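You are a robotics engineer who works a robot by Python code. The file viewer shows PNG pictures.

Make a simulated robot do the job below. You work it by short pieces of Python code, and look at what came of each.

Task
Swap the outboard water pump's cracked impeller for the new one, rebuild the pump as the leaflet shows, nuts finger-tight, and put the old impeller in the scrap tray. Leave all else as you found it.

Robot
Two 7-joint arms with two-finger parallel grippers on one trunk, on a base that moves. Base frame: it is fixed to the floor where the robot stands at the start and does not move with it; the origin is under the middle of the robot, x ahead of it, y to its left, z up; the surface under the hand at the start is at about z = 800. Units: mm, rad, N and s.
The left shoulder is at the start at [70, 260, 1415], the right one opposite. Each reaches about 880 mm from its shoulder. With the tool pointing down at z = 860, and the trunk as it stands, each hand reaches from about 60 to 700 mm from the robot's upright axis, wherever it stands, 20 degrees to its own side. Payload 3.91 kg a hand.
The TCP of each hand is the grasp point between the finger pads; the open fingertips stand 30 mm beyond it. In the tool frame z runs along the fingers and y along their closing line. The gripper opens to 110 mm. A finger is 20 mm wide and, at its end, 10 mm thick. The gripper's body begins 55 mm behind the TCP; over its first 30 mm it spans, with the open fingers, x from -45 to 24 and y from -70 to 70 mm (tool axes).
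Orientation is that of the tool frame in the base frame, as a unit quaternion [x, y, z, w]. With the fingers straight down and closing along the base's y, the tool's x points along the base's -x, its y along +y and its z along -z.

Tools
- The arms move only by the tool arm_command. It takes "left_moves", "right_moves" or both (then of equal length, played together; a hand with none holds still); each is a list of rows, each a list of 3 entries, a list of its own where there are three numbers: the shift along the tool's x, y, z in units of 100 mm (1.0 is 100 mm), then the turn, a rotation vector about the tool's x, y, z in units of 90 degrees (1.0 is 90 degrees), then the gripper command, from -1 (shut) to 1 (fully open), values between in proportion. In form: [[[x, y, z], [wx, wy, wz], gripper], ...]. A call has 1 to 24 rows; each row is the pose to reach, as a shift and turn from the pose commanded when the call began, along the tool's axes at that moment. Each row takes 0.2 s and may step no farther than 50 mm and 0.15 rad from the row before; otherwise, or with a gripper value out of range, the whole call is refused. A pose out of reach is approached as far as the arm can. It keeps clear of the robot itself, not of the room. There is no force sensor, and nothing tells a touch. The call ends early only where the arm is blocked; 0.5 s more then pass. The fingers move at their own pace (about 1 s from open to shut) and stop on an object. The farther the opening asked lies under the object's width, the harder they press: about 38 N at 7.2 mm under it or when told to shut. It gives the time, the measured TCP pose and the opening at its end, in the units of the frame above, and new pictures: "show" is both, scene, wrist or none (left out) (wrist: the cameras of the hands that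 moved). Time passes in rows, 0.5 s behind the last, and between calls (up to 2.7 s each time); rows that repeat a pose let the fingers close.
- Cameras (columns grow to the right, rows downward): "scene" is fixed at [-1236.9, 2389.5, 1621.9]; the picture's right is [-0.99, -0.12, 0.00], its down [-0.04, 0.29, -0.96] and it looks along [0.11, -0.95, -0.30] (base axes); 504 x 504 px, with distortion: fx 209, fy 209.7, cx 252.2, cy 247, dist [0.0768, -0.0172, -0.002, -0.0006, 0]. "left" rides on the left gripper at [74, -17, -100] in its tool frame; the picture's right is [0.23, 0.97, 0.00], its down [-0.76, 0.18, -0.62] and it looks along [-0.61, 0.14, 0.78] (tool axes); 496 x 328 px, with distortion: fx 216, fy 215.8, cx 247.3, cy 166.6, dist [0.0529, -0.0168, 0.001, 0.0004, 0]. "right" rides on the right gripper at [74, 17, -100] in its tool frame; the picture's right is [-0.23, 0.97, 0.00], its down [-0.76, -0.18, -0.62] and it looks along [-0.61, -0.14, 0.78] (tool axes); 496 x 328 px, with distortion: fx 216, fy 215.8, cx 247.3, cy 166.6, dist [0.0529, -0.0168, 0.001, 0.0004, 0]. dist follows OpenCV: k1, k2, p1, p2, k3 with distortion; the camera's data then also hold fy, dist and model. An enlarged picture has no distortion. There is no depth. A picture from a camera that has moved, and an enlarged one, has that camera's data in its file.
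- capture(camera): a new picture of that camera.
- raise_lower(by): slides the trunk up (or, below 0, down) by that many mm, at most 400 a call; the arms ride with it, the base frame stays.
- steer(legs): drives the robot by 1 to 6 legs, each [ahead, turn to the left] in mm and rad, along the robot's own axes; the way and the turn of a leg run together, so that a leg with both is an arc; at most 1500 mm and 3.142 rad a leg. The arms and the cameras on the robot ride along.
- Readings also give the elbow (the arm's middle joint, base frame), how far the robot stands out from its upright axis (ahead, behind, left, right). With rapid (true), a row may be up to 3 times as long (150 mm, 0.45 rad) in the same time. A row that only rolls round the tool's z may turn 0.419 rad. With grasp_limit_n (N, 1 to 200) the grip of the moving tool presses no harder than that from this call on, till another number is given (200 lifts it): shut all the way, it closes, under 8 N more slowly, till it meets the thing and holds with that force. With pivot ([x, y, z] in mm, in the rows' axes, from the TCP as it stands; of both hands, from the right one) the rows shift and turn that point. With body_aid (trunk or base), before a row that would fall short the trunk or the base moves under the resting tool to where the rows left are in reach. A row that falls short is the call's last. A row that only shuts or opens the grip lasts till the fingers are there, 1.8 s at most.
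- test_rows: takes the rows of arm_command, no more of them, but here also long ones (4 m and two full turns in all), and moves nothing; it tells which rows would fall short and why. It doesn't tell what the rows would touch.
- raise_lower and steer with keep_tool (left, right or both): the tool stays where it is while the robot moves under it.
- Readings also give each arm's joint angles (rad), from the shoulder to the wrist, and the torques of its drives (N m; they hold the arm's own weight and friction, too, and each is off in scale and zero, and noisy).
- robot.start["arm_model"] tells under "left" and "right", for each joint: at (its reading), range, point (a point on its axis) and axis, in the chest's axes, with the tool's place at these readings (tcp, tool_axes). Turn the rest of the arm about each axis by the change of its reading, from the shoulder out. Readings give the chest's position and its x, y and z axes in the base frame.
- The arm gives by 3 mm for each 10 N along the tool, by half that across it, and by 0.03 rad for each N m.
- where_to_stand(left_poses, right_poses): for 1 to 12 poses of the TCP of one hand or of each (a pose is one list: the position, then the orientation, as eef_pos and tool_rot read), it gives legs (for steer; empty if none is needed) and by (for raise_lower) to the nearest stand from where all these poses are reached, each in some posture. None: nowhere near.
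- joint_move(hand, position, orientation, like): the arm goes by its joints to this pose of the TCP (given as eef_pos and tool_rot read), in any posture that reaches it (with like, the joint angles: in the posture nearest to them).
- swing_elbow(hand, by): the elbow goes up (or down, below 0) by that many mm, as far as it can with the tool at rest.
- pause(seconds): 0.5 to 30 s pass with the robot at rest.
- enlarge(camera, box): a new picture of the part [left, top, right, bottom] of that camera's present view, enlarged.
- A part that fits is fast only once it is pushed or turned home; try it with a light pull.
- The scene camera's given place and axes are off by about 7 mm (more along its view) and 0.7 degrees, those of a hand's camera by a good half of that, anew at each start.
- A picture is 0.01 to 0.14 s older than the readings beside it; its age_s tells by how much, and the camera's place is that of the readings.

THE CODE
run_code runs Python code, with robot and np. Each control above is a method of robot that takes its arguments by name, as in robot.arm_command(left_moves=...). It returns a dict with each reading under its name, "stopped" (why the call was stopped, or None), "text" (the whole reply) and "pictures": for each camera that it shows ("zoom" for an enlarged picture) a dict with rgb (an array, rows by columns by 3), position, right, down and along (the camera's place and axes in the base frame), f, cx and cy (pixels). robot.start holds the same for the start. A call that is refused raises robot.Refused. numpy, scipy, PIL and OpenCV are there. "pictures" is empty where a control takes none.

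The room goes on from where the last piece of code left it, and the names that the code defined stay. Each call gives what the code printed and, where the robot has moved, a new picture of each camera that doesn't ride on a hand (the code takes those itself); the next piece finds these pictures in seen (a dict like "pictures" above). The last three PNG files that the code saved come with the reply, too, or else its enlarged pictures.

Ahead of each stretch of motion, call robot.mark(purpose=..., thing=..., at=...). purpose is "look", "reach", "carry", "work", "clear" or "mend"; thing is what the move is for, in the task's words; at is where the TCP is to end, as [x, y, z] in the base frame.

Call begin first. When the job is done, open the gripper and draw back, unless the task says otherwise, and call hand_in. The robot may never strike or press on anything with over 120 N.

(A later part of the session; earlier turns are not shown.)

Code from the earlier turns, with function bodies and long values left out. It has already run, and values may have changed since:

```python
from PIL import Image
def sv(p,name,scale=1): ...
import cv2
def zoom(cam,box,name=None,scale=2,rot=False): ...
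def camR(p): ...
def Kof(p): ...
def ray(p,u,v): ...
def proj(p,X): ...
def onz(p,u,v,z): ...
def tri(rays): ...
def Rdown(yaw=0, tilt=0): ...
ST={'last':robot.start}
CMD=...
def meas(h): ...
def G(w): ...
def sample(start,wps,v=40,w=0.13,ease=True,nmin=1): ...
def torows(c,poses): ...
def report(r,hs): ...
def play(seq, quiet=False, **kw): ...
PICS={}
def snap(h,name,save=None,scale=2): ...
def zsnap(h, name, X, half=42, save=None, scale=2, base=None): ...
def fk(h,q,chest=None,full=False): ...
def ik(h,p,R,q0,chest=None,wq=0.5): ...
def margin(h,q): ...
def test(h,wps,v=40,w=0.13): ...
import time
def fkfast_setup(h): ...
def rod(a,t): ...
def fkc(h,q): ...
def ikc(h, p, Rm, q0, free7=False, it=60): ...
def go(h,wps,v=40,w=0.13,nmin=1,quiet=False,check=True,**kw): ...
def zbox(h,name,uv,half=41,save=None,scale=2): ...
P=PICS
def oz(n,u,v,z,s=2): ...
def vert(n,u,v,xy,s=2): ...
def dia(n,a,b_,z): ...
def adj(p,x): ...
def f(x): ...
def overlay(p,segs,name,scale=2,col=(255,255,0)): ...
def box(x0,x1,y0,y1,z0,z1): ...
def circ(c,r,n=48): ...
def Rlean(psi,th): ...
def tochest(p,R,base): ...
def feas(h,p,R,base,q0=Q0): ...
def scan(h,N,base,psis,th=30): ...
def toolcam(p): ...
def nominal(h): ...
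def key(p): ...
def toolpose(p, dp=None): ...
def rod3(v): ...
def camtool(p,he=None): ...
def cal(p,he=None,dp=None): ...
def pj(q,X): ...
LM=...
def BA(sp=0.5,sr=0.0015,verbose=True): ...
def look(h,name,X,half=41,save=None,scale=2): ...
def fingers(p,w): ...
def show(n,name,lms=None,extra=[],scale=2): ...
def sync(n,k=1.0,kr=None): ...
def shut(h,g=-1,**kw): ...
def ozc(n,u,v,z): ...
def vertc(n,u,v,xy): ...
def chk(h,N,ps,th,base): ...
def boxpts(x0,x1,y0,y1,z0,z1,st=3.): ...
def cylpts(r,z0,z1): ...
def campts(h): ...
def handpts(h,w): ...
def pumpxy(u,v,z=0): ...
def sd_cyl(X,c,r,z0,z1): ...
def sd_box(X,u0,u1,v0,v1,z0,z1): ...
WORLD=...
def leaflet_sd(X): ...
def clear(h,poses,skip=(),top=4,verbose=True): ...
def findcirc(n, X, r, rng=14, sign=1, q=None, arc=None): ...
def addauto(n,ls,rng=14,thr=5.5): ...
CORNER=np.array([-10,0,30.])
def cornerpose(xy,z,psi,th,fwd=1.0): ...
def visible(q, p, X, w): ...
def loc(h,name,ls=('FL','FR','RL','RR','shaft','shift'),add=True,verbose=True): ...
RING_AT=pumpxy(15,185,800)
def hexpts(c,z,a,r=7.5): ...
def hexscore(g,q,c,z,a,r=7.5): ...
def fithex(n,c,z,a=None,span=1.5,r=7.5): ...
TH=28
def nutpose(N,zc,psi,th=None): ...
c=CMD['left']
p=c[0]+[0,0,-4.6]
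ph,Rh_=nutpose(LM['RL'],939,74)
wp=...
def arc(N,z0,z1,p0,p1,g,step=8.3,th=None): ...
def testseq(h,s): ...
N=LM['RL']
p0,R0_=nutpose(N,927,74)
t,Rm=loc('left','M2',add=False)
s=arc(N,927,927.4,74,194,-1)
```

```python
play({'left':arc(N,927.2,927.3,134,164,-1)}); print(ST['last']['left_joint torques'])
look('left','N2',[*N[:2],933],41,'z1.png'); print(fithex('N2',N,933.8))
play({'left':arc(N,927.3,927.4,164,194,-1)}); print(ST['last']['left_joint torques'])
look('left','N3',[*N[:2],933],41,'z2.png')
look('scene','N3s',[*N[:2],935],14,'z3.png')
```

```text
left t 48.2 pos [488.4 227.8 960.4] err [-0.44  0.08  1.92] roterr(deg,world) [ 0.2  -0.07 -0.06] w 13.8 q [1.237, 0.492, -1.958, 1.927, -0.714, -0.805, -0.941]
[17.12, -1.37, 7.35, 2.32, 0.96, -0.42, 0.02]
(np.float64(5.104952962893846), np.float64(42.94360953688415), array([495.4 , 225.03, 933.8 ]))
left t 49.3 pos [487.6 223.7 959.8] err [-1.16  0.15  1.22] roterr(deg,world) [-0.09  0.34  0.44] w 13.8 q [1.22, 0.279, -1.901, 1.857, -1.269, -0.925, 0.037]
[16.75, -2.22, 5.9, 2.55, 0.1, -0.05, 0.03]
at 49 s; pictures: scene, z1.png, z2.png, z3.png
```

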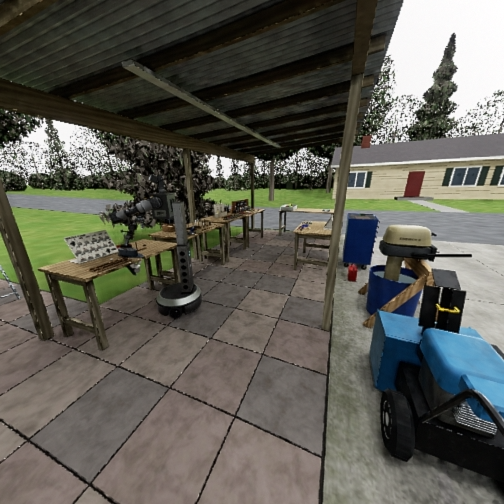

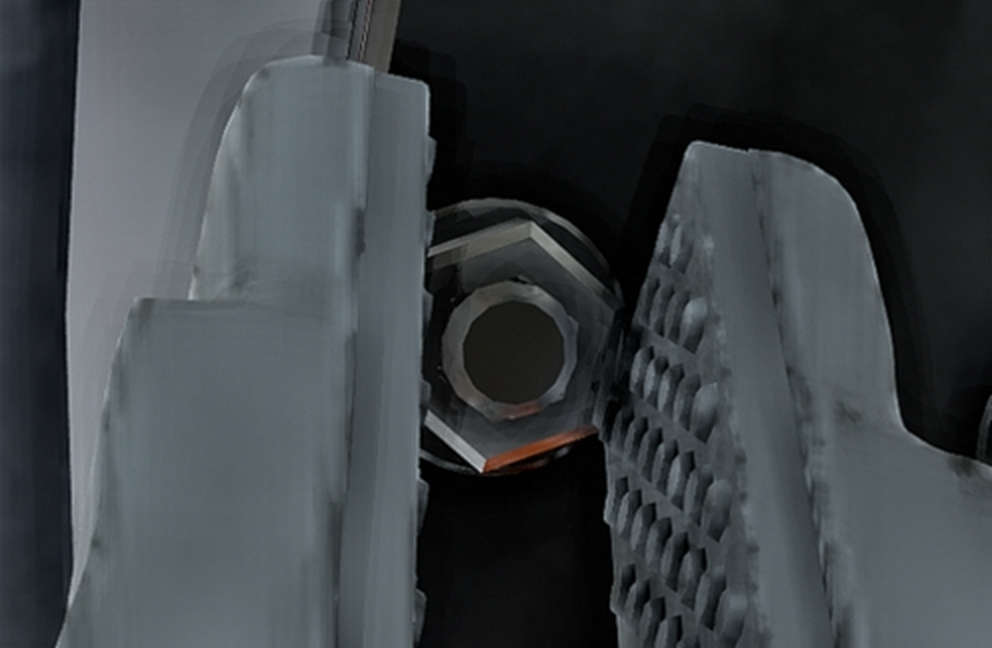

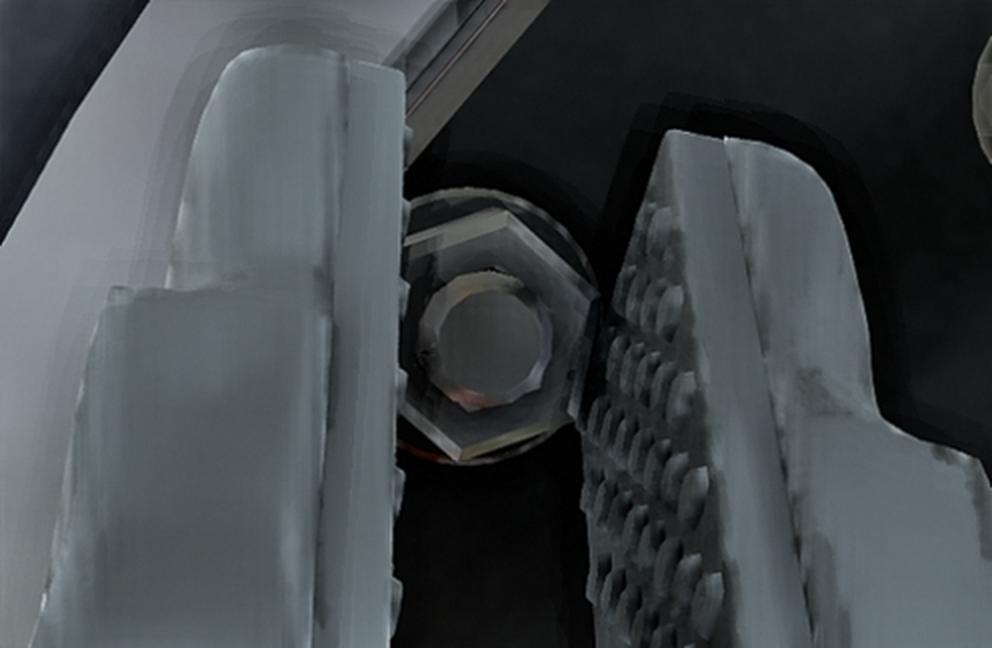

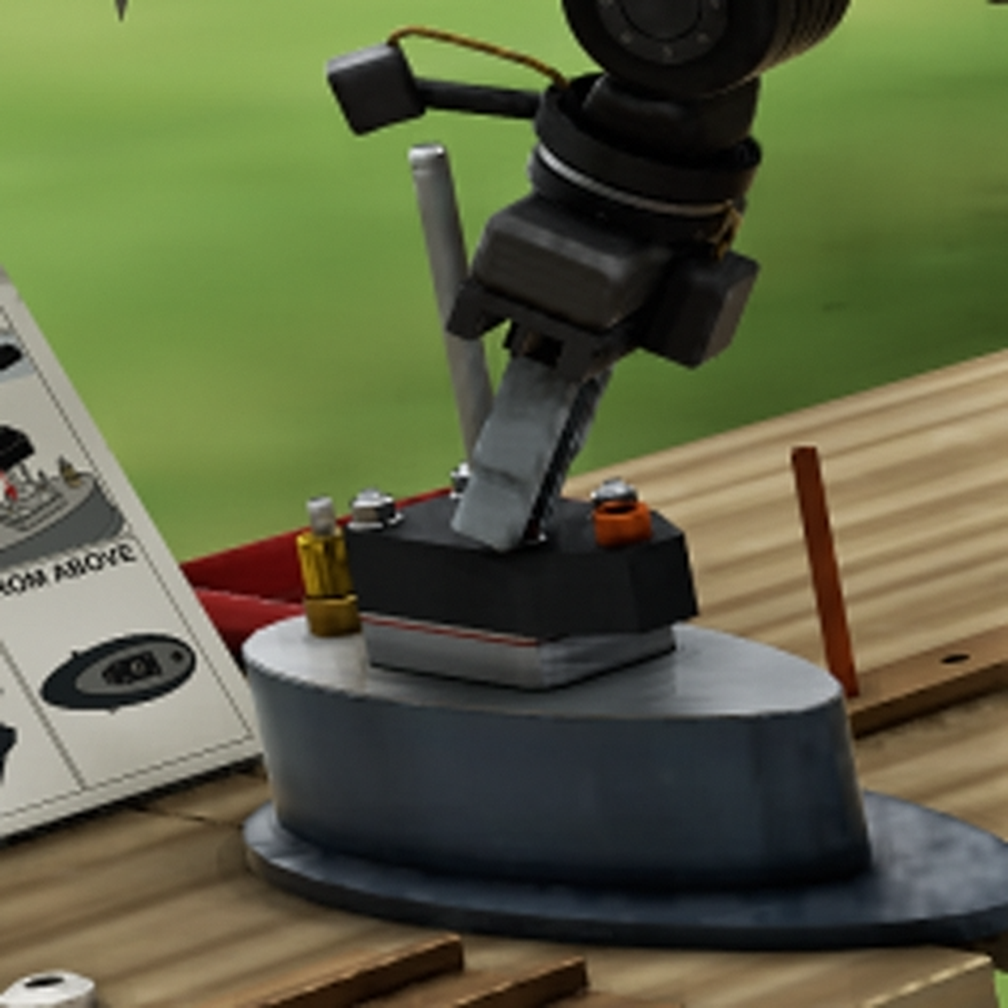

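```python
c=CMD['left']
s=[(c[0],c[1],G(21))]+arc(N,927.4,929.5,194,178,G(21))+arc(N,929.5,929.5,178,90,G(21))+arc(N,929.5,927.8,90,74,G(21))
play({'left':s})
t,Rm=loc('left','O',add=False)
look('left','O1',[*N[:2],933],41,'z1.png'); print(fithex('O1',N,934))
def rectify(n,X,half=25,px=0.1,view=None):
    # picture resampled on an upright plane through X that faces the camera
    q=cal(n); d=np.array(X)-q['position']; e=np.array([d[1],-d[0],0]); e/=np.linalg.norm(e)
    k=np.arange(-half,half,px); A,B=np.meshgrid(k,-k); W_=np.array(X)+A[...,None]*e+B[...,None]*np.array([0,0,1.])
    D=W_-q['position']; z=D@q['along']; u=q['cx']+q['f']*(D@q['right'])/z-0.25; v=q['cy']+q['f']*(D@q['down'])/z-0.25
    return cv2.remap(PICS[n]['rgb'],u.astype(np.float32),v.astype(np.float32),cv2.INTER_CUBIC)
look('scene','Os',[*N[:2],935],14)
Image.fromarray(np.concatenate([rectify('F2s',[*N[:2],930]),rectify('Os',[*N[:2],930])],1)).save('z2.png')
```

```text
left t 53.1 pos [499.  233.6 959.5] err [0.2  0.35 0.52] roterr(deg,world) [-0.19 -0.1   0.37] w 20.6 q [1.457, 0.389, -2.225, 1.517, -0.564, 0.316, -2.459]
loc O ['FL', 'RL', 'RR', 'shift'] res [-2.39  0.15  0.23 -1.9   0.66  0.34  0.7   0.72] corr [ 1.1  -0.99  0.14] vs cmd [ 0.52 -0.17  0.6 ] [-0.08 -0.13  0.36]
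(np.float64(6.598588728158863), np.float64(13.89356643179914), array([495.97, 226.22, 934.  ]))
at 53 s; pictures: scene, z1.png, z2.png
```

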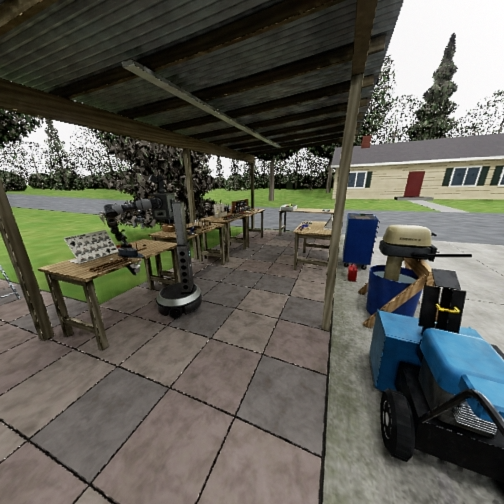

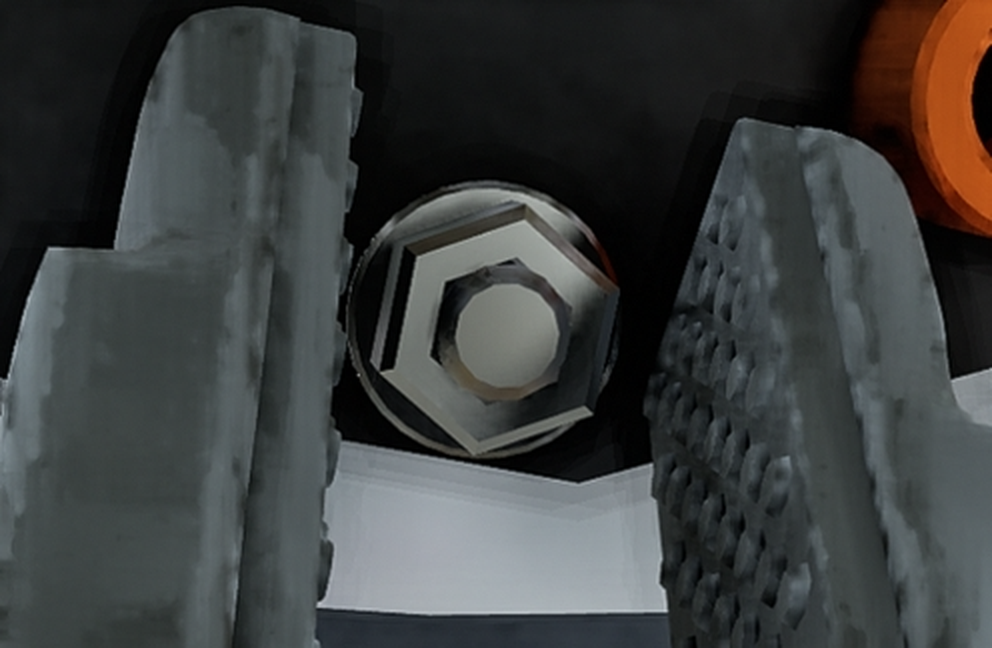

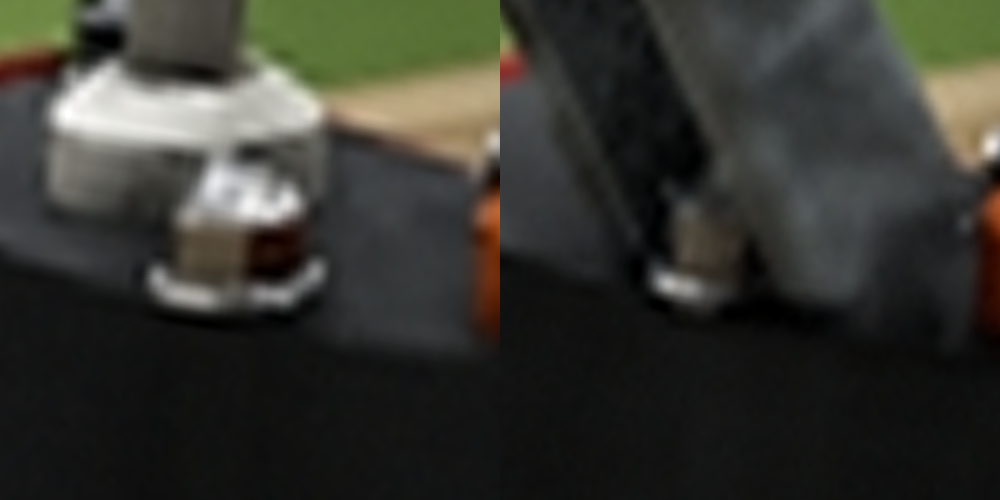

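```python
PITCH=1.25
TURN={'RL':120.,'FL':0.,'RR':0.,'FR':0.}
def zgrip(k): return 927.2+TURN[k]/360*PITCH
def unstroke(h,k,p0,p1,pull=2.5,quiet=True):
    N=LM[k]; z=zgrip(k); dz=(p1-p0)/360*PITCH; c=CMD[h]
    pm=p1-25
    s=[(c[0],c[1],-1)]+arc(N,z,z+dz*(pm-p0)/(p1-p0),p0,pm,-1)+arc(N,z+dz*(pm-p0)/(p1-p0),z+dz+pull,pm,p1,-1)
    r=play({h:s},quiet=quiet); TURN[k]+=p1-p0
    e=meas(h)[0]-CMD[h][0]
    b0=snap(h,'tmp'); e2=toolpose(b0)[0]-CMD[h][0]
    print(k,'turned',TURN[k],'t',r['t'],'err',e,e2,'w',r[h+'_grip_width'],'tq',r[h+'_joint torques'][:4])
    return r
def back(h,k,p1,p0,up=2.5,w=21,quiet=True):
    N=LM[k]; z=zgrip(k); c=CMD[h]; sg=np.sign(p0-p1); g=G(w)
    zc=(c[0]+c[1].apply(CORNER))[2]
    s=[(c[0],c[1],g)]+arc(N,zc,z+up,p1,p1+sg*16,g)+arc(N,z+up,z+up,p1+sg*16,p0-sg*16,g)+arc(N,z+up,z,p0-sg*16,p0,g)
    return play({h:s},quiet=quiet)
t0=time.time(); ims=[]
for i in range(2):
    unstroke('left','RL',74,194)
    look('left','tmpz',[*N[:2],933],41); ims.append(P['tmpz']['rgb'])
    if i==0: back('left','RL',194,74)
Image.fromarray(np.concatenate(ims,1)).save('z1.png')
look('scene','Os',[*N[:2],935],14,'z2.png')
print(time.time()-t0)
```

```text
RL turned 240.0 t 57.3 err [-0.56  0.45 -1.12] [-1.56  0.8  -1.42] w 13.8 tq [21.47, -1.66, 8.86, 2.36]
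RL turned 360.0 t 65.5 err [-2.26  0.55 -2.03] [-2.51 -0.02 -2.18] w 13.9 tq [21.39, -1.6, 9.06, 2.25]
31.779365301132202
at 65 s; pictures: scene, z1.png, z2.png
```

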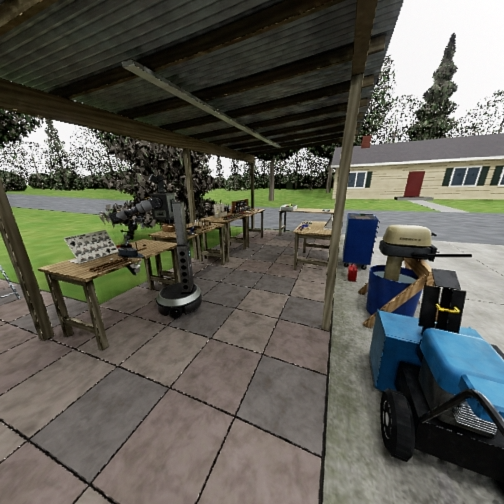

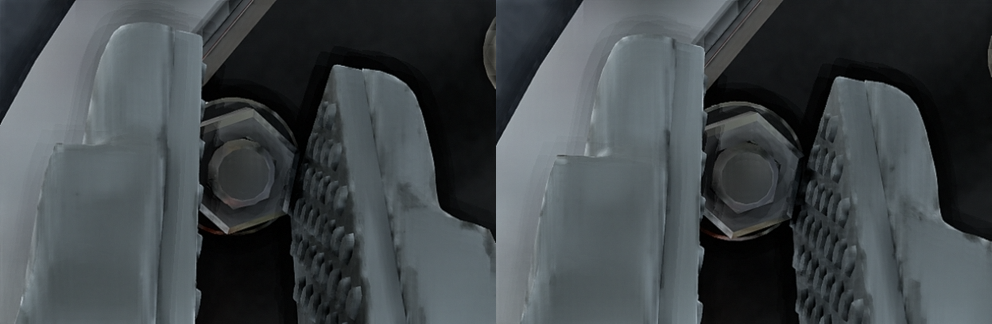

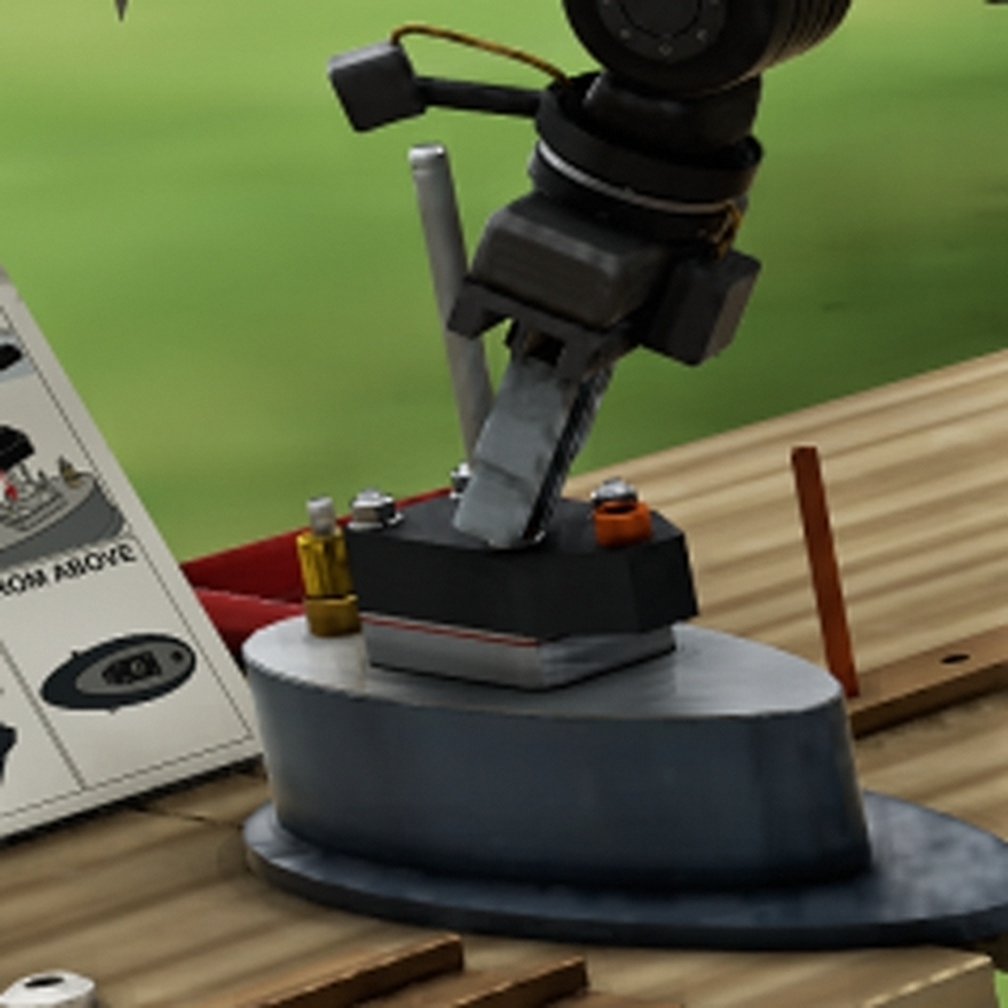

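```python
ims=[]
for i in range(6):
    back('left','RL',194,74)
    r=unstroke('left','RL',74,194)
    look('left','tmpz',[*N[:2],933],41); ims.append(P['tmpz']['rgb'])
    if r['stopped'] or r['left_joint torques'][0]<19.3 or not 12<r['left_grip_width']<15.5: break
while len(ims)%2: ims.append(ims[-1]*0)
Image.fromarray(np.concatenate([np.concatenate(ims[i:i+2],1) for i in range(0,len(ims),2)],0)).save('z1.png')
look('scene','Os',[*N[:2],935],14,'z2.png')
```

```text
RL turned 480.0 t 73.7 err [-0.66  0.15 -1.65] [-1.11  0.13 -1.56] w 13.6 tq [21.33, -1.01, 8.16, 2.07]
RL turned 600.0 t 81.6 err [-0.36 -1.05 -0.87] [-1.29  0.22 -1.47] w 13.6 tq [21.78, -1.49, 9.33, 2.56]
RL turned 720.0 t 90.6 err [-1.76 -0.25 -1.08] [-2.25 -0.55 -1.23] w 14.0 tq [21.55, -1.42, 8.46, 2.08]
RL turned 840.0 t 98.8 err [-0.46  0.25 -2.  ] [-1.53  0.35 -1.6 ] w 13.8 tq [19.43, -1.53, 7.52, 2.21]
RL turned 960.0 t 107.0 err [ 0.04  0.15 -1.42] [-3.59 -2.04 -1.1 ] w 13.8 tq [20.27, -1.12, 7.46, 2.63]
RL turned 1080.0 t 115.2 err [ 0.14  0.15 -2.13] [-1.75  0.31 -1.94] w 13.7 tq [20.9, -0.61, 7.8, 2.27]
at 115 s; pictures: scene, z1.png, z2.png
```

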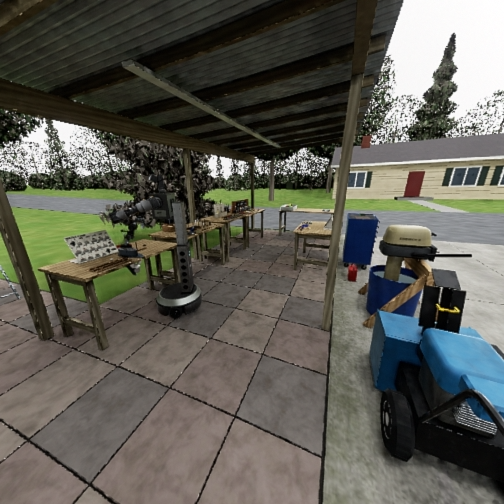

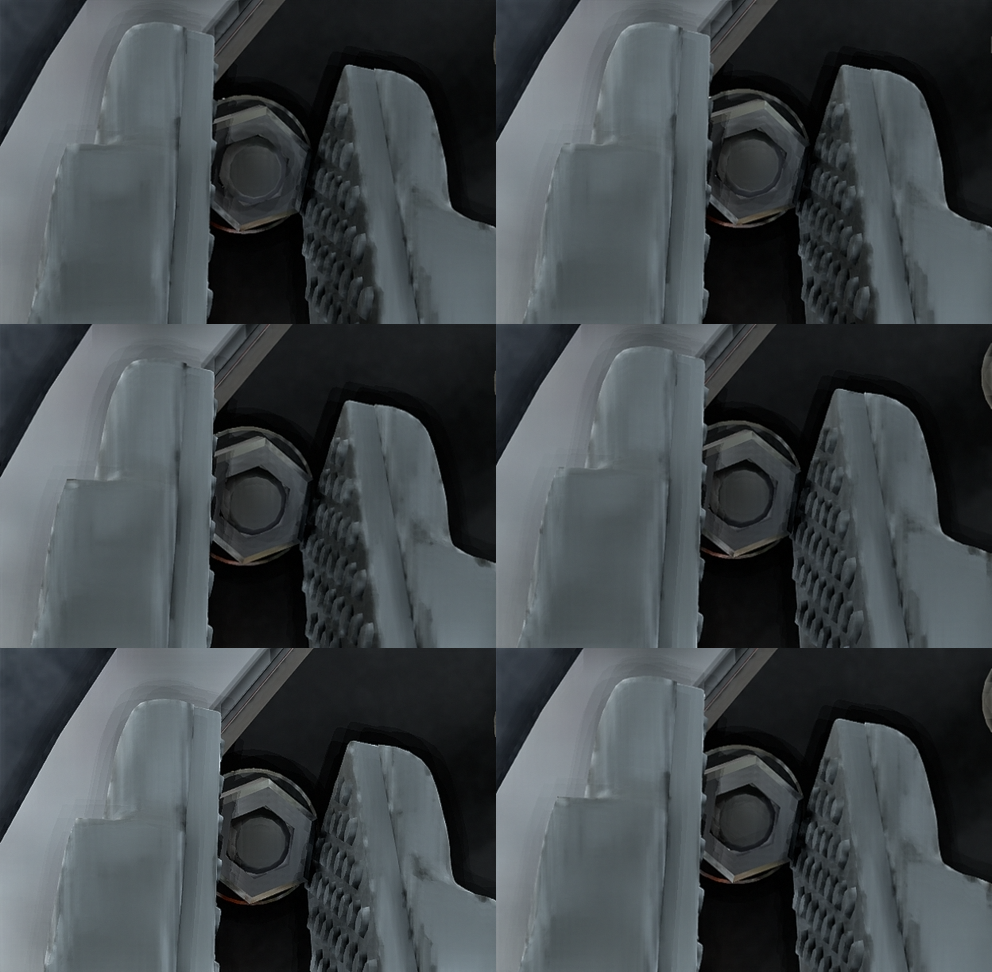

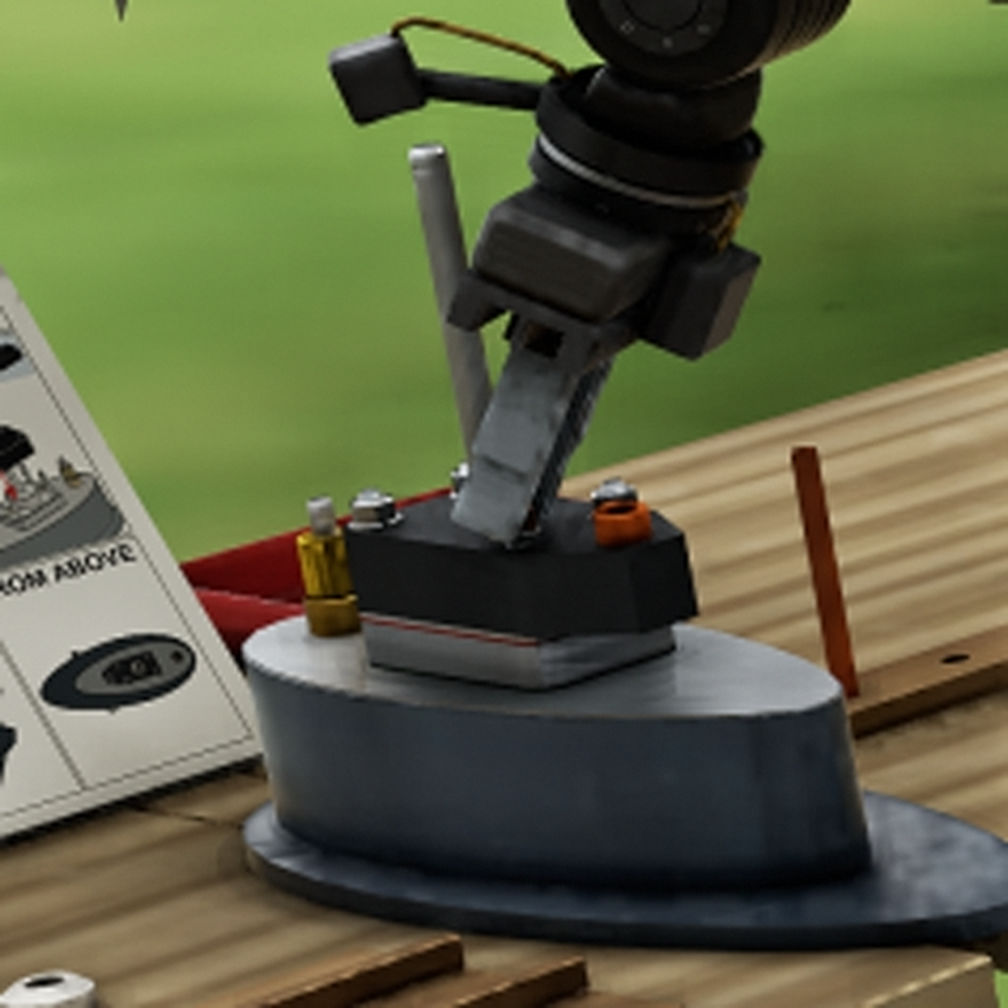

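```python
def mosaic(ims,name,cols=2):
    ims=list(ims)
    while len(ims)%cols: ims.append(ims[-1]*0)
    Image.fromarray(np.concatenate([np.concatenate(ims[i:i+cols],1) for i in range(0,len(ims),cols)],0)).save(name)
ims=[]
back('left','RL',194,59)
look('left','tmpz',[*N[:2],937],41); ims.append(P['tmpz']['rgb']); print(fithex('tmpz',N,937.3))
shut('left')
look('left','tmpz',[*N[:2],937],41); ims.append(P['tmpz']['rgb']); print(fithex('tmpz',N,937.3))
mosaic(ims,'z1.png')
```

```text
(np.float64(5.839492522665787), np.float64(16.00642552944715), array([495.4 , 226.99, 937.3 ]))
left t 120.2 pos [500.2 233.3 963.2] err [-0.53  0.89  1.07] roterr(deg,world) [ 0.26 -0.2   0.  ] w 13.0 q [1.492, 0.295, -2.283, 1.421, -0.627, 0.466, -2.684]
(np.float64(4.678758694503002), np.float64(16.65234602061837), array([495.36, 226.21, 937.3 ]))
at 120 s; pictures: scene, z1.png
```

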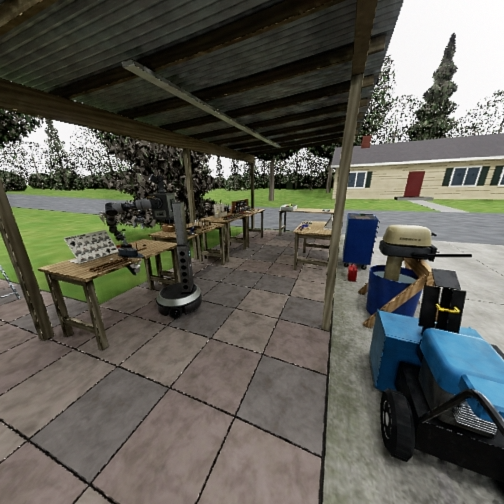

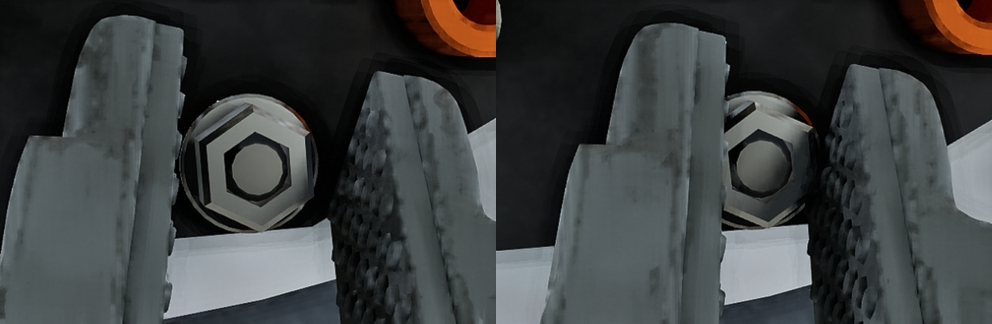

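```python
def unstroke(h,k,p0,p1,pull=2.5,quiet=True,closed=False):
    N=LM[k]; z=zgrip(k); dz=(p1-p0)/360*PITCH; c=CMD[h]
    s=arc(N,z,z+dz,p0,p1,-1,step=8.55)
    for j,f_ in((-3,1/3),(-2,2/3),(-1,1.)): s[j]=(s[j][0]+[0,0,pull*f_],s[j][1],-1)
    if not closed: s=[(c[0],c[1],-1)]+s
    r=play({h:s},quiet=quiet); TURN[k]+=p1-p0
    e=meas(h)[0]-CMD[h][0]
    print(k,'turns %.2f'%(TURN[k]/360),'t',r['t'],'err',e,'w',r[h+'_grip_width'],'tq',r[h+'_joint torques'][:4])
    return r
def back(h,k,p1,p0,up=2.5,w=21,quiet=True):
    N=LM[k]; z=zgrip(k); c=CMD[h]; g=G(w)
    s=arc(N,z+up,z+up,p1,p0,g,step=8.55)
    s[-2]=(s[-2][0]-[0,0,up/2],s[-2][1],g); s[-1]=(s[-1][0]-[0,0,up],s[-1][1],g)
    return play({h:[(c[0],c[1],g)]+s},quiet=quiet)
ims=[]; t0=time.time()
for i in range(8):
    if i: back('left','RL',195.5,59)
    r=unstroke('left','RL',59,195.5,closed=(i==0))
    look('left','tmpz',[*N[:2],zgrip('RL')+6],41); ims.append(P['tmpz']['rgb'])
    if r['stopped'] or r['left_joint torques'][0]<18.3 or not 11.5<r['left_grip_width']<15.5: break
mosaic(ims,'z1.png'); look('scene','Os',[*N[:2],935],14,'z2.png'); print(time.time()-t0)
```

```text
RL turns 3.38 t 123.8 err [-0.52 -0.15 -0.81] w 12.1 tq [19.99, -0.95, 6.77, 2.02]
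RL turns 3.76 t 132.3 err [-1.62  0.75  0.02] w 12.2 tq [21.35, -0.67, 7.82, 0.96]
RL turns 4.14 t 140.7 err [ 1.18 -0.45  0.94] w 12.0 tq [19.78, -1.68, 7.04, 2.02]
RL turns 4.52 t 149.1 err [-0.12  1.25  0.07] w 13.5 tq [18.7, -1.95, 6.62, 2.28]
RL turns 4.90 t 157.4 err [-0.12  0.05 -0.8 ] w 12.0 tq [18.39, -1.85, 6.54, 2.62]
RL turns 5.28 t 165.7 err [-1.02 -1.25  0.52] w 12.1 tq [19.51, -2.13, 6.96, 2.56]
RL turns 5.65 t 174.4 err [-0.32 -0.35 -0.15] w 13.3 tq [18.64, -1.65, 6.55, 2.23]
RL turns 6.03 t 182.8 err [0.38 0.15 0.78] w 14.0 tq [18.83, -1.77, 6.51, 2.24]
93.95211005210876
at 183 s; pictures: scene, z1.png, z2.png
```

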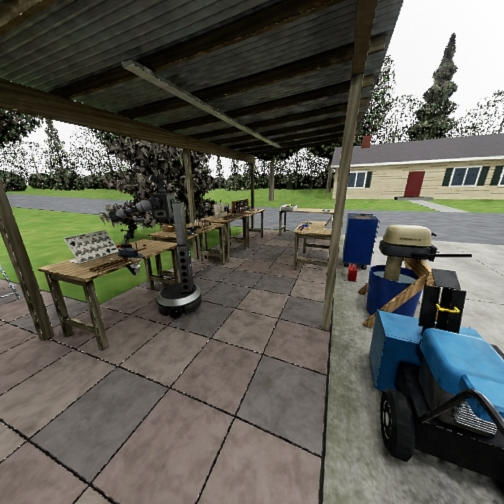

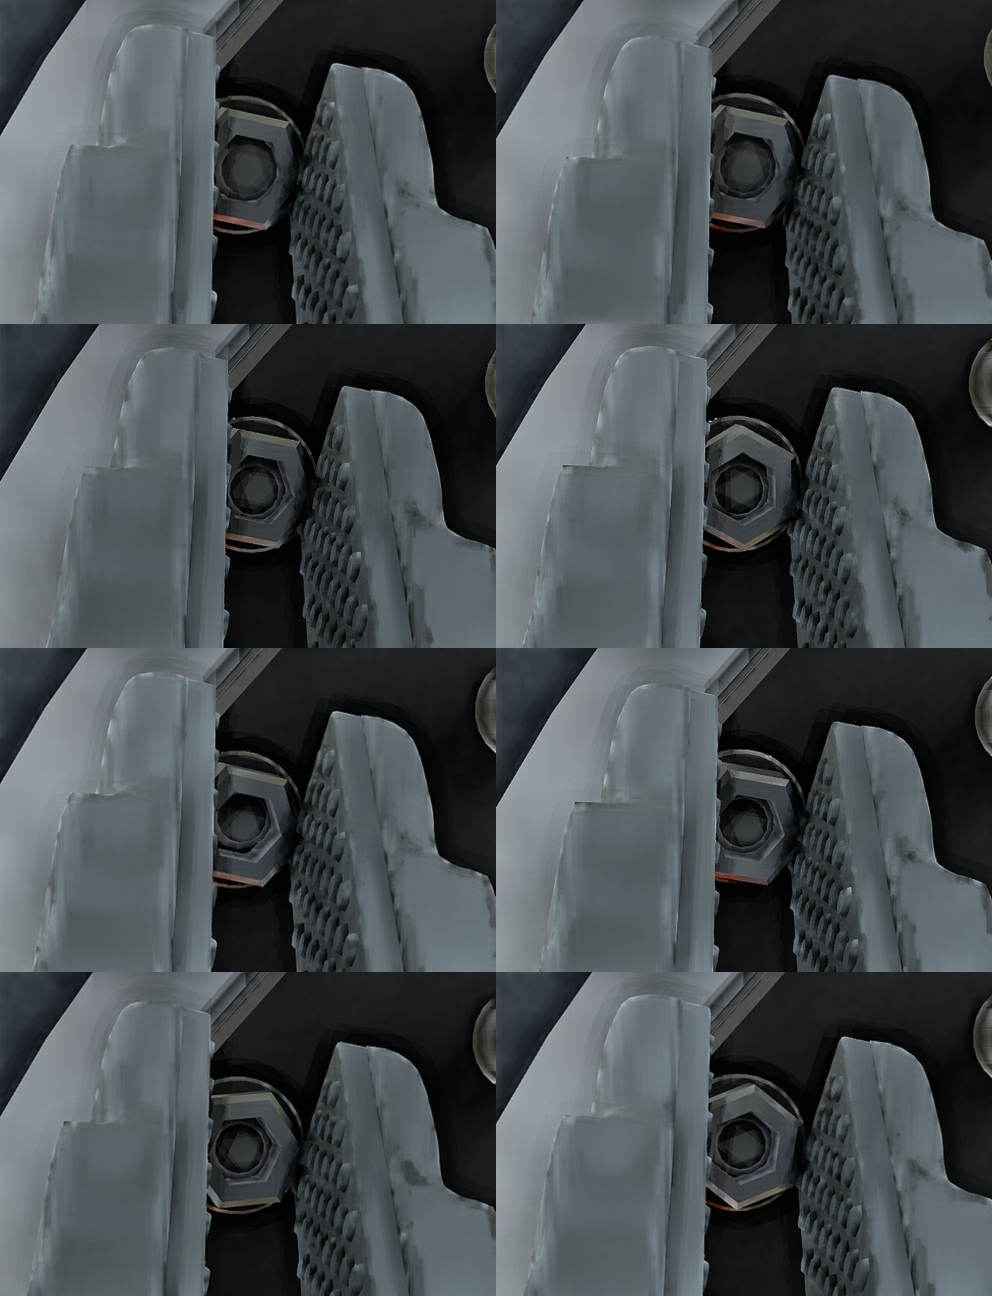

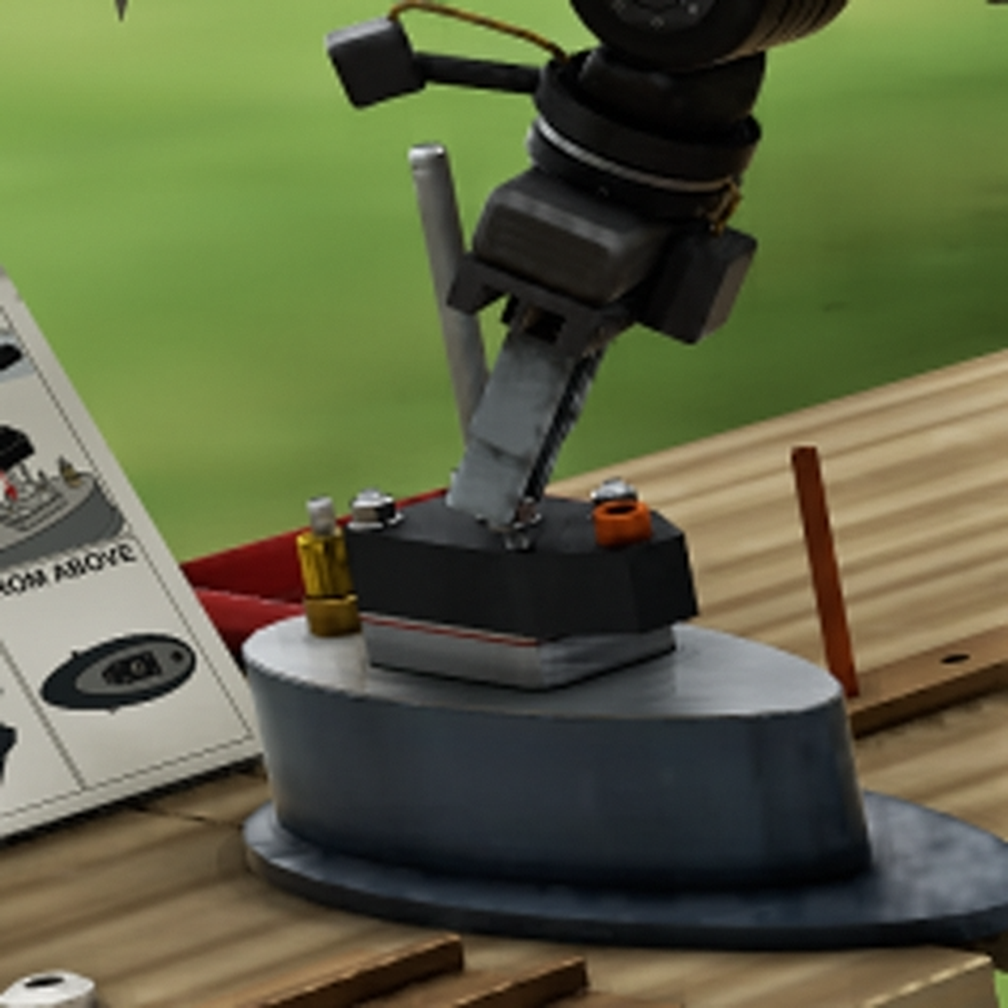

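```python
TURN['RL']=5.85*360
ims=[];sc=[]
p0=59
for i in range(6):
    back('left','RL',195,p0,up=3)
    look('scene','tmps',[*N[:2],935],14); sc.append(cv2.resize(rectify('tmps',[*N[:2],932],half=20),(330,330)))
    r=unstroke('left','RL',p0,195,pull=3)
    look('left','tmpz',[*N[:2],zgrip('RL')+6],41); ims.append(P['tmpz']['rgb'])
    p0=75 if r['left_grip_width']<12.6 else 60
    if r['stopped'] or r['left_joint torques'][0]<18.0 or not 11<r['left_grip_width']<15.5: break
mosaic(ims,'z1.png'); mosaic(sc,'z2.png',3)
```

```text
Traceback (most recent call last):
  File "code43", line 6, in <module>
    back('left','RL',195,p0,up=3)
    ~~~~^^^^^^^^^^^^^^^^^^^^^^^^^
  File "code42", line 15, in back
    return play({h:[(c[0],c[1],g)]+s},quiet=quiet)
  File "code5", line 43, in play
    r=robot.arm_command(show='none',**a,**kw); ST['last']=r
Refused: row 2 steps farther than a row can; nothing moved
at 183 s; pictures: scene
```

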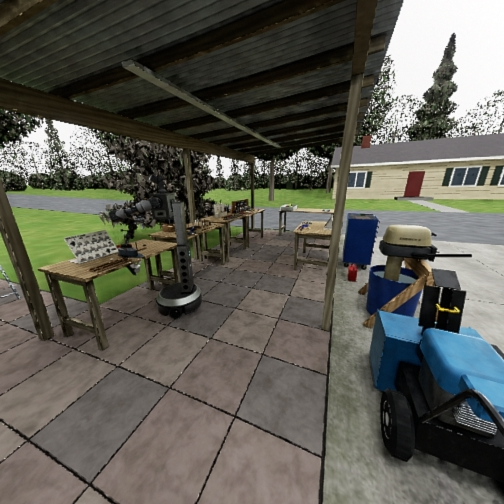

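```python
def psi_of(h,near):
    x=CMD[h][1].apply([0,1,0]); a=np.degrees(np.arctan2(x[1],x[0]))-90; return near+(a-near+180)%360-180
for i in range(6):
    back('left','RL',psi_of('left',195),p0,up=3)
    look('scene','tmps',[*N[:2],935],14); sc.append(cv2.resize(rectify('tmps',[*N[:2],932],half=20),(330,330)))
    r=unstroke('left','RL',p0,195,pull=3)
    look('left','tmpz',[*N[:2],zgrip('RL')+6],41); ims.append(P['tmpz']['rgb'])
    p0=75 if r['left_grip_width']<12.6 else 60
    if r['stopped'] or r['left_joint torques'][0]<18.0 or not 11<r['left_grip_width']<15.5: break
mosaic(ims,'z1.png'); mosaic(sc,'z2.png',3)
```

```text
RL turns 6.23 t 191.1 err [-1.4   0.28  1.23] w 12.4 tq [18.88, -2.1, 6.55, 2.44]
RL turns 6.56 t 198.9 err [-0.6  -0.72 -0.18] w 12.1 tq [18.21, -2.28, 6.67, 3.04]
RL turns 6.89 t 206.9 err [ 1.   -0.52  0.6 ] w 11.9 tq [19.09, -1.78, 7.02, 2.43]
RL turns 7.23 t 214.9 err [-1.4  -0.72  0.08] w 12.0 tq [18.49, -2.55, 6.82, 3.1]
RL turns 7.56 t 222.7 err [-0.4  -0.12  0.57] w 11.7 tq [17.82, -2.88, 6.53, 3.23]
at 223 s; pictures: scene, z1.png, z2.png
```

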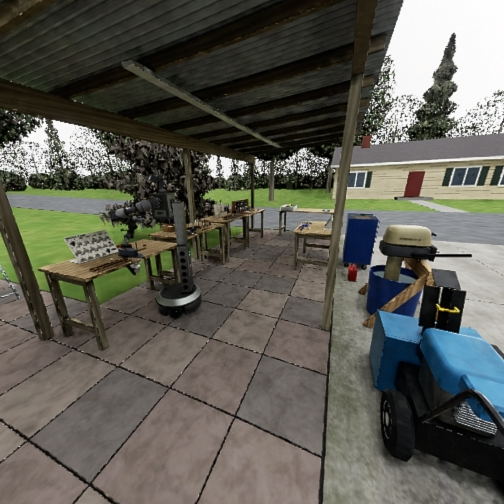

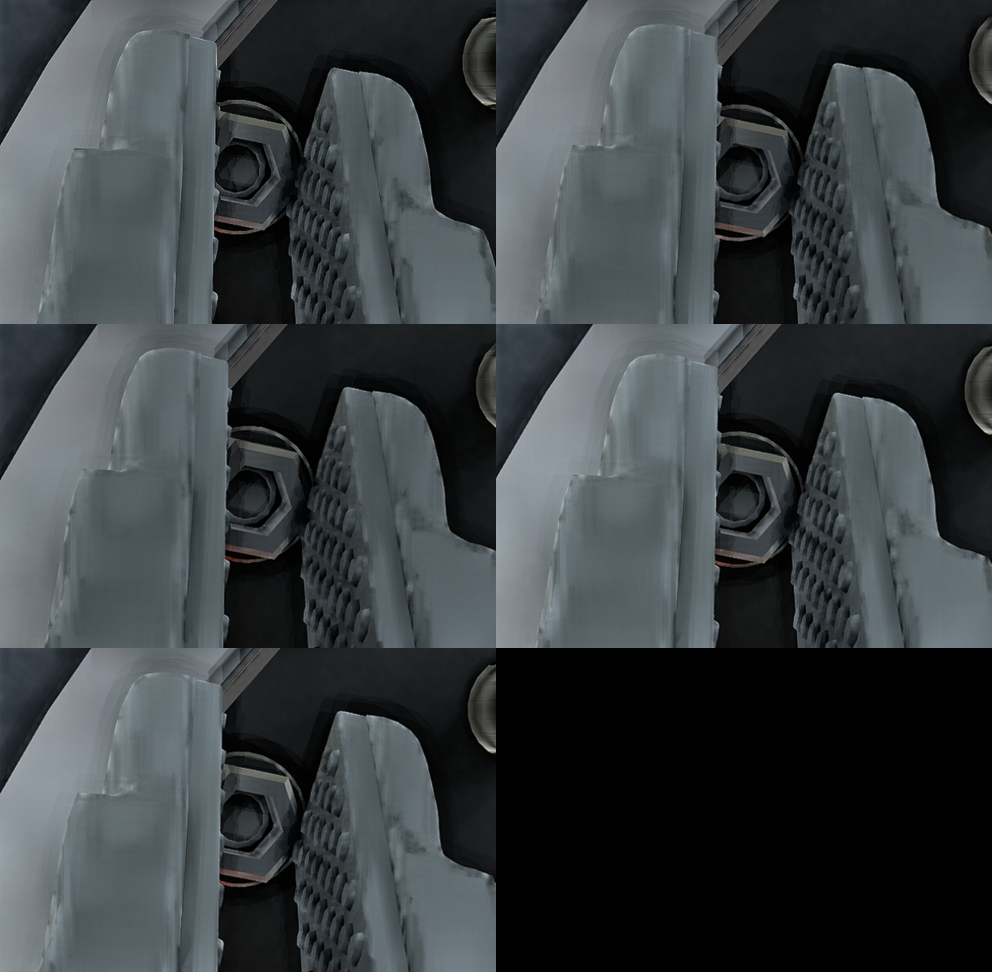

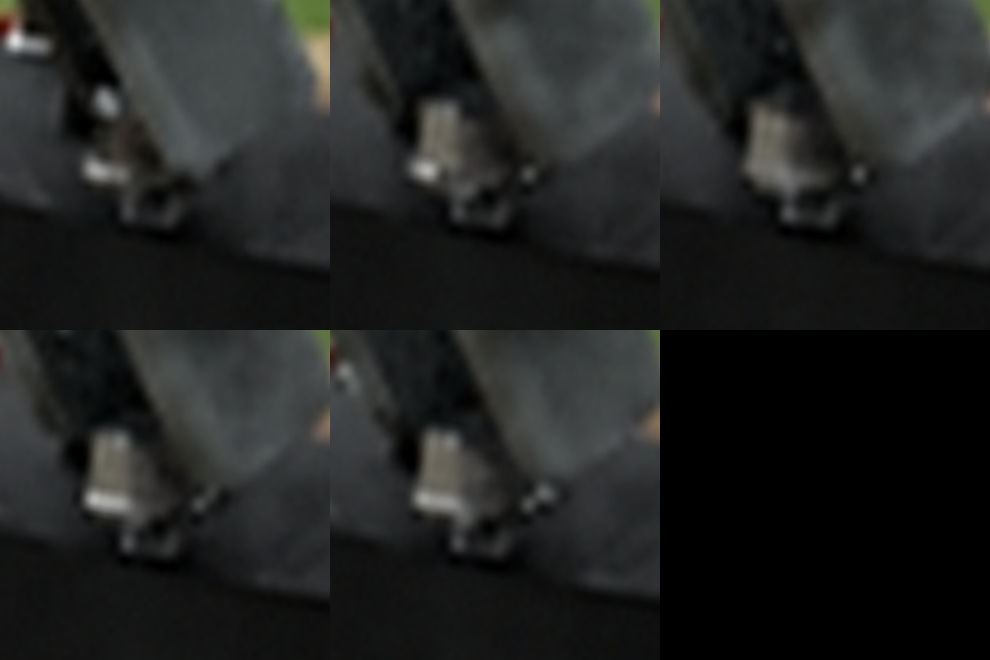

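```python
ZFREE=927.2+5.1
c=CMD['left']; pf,Rf=nutpose(N,ZFREE-0.3,195)
robot.mark(purpose='mend',thing='rear left nut',at=list(pf))
play({'left':[(c[0]-[0,0,3],c[1],-1),(c[0]-[0,0,3],c[1],G(21)),(pf,Rf,G(21)),(pf,Rf,G(21)),(pf,Rf,-1)]})
look('left','Q0',[*N[:2],938],41,'z1.png')
robot.mark(purpose='carry',thing='rear left nut',at=list(pumpxy(10,120,830)))
go('left',[(pf+[0,0,16],Rf,-1)],v=6); print(ST['last']['left_joint torques'])
look('left','Q1',[*N[:2],954],41,'z2.png')
look('scene','Qs',[*N[:2],935],14,'z3.png')
```

```text
left t 224.4 pos [486.7 222.8 964.5] err [-2.1  -0.62  1.32] roterr(deg,world) [-0.01  0.35  0.05] w 12.2 q [1.293, 0.236, -1.993, 1.878, -1.25, -0.881, 0.134]
left t 225.5 pos [488.4 223.9 979.7] err [-0.4   0.48  0.52] roterr(deg,world) [-0.01  0.35  0.05] w 12.1 q [1.365, 0.209, -2.051, 1.916, -1.243, -0.84, 0.209]
[19.08, -2.03, 6.77, 2.16, -0.22, -0.51, 0.06]
at 226 s; pictures: scene, z1.png, z2.png, z3.png
```

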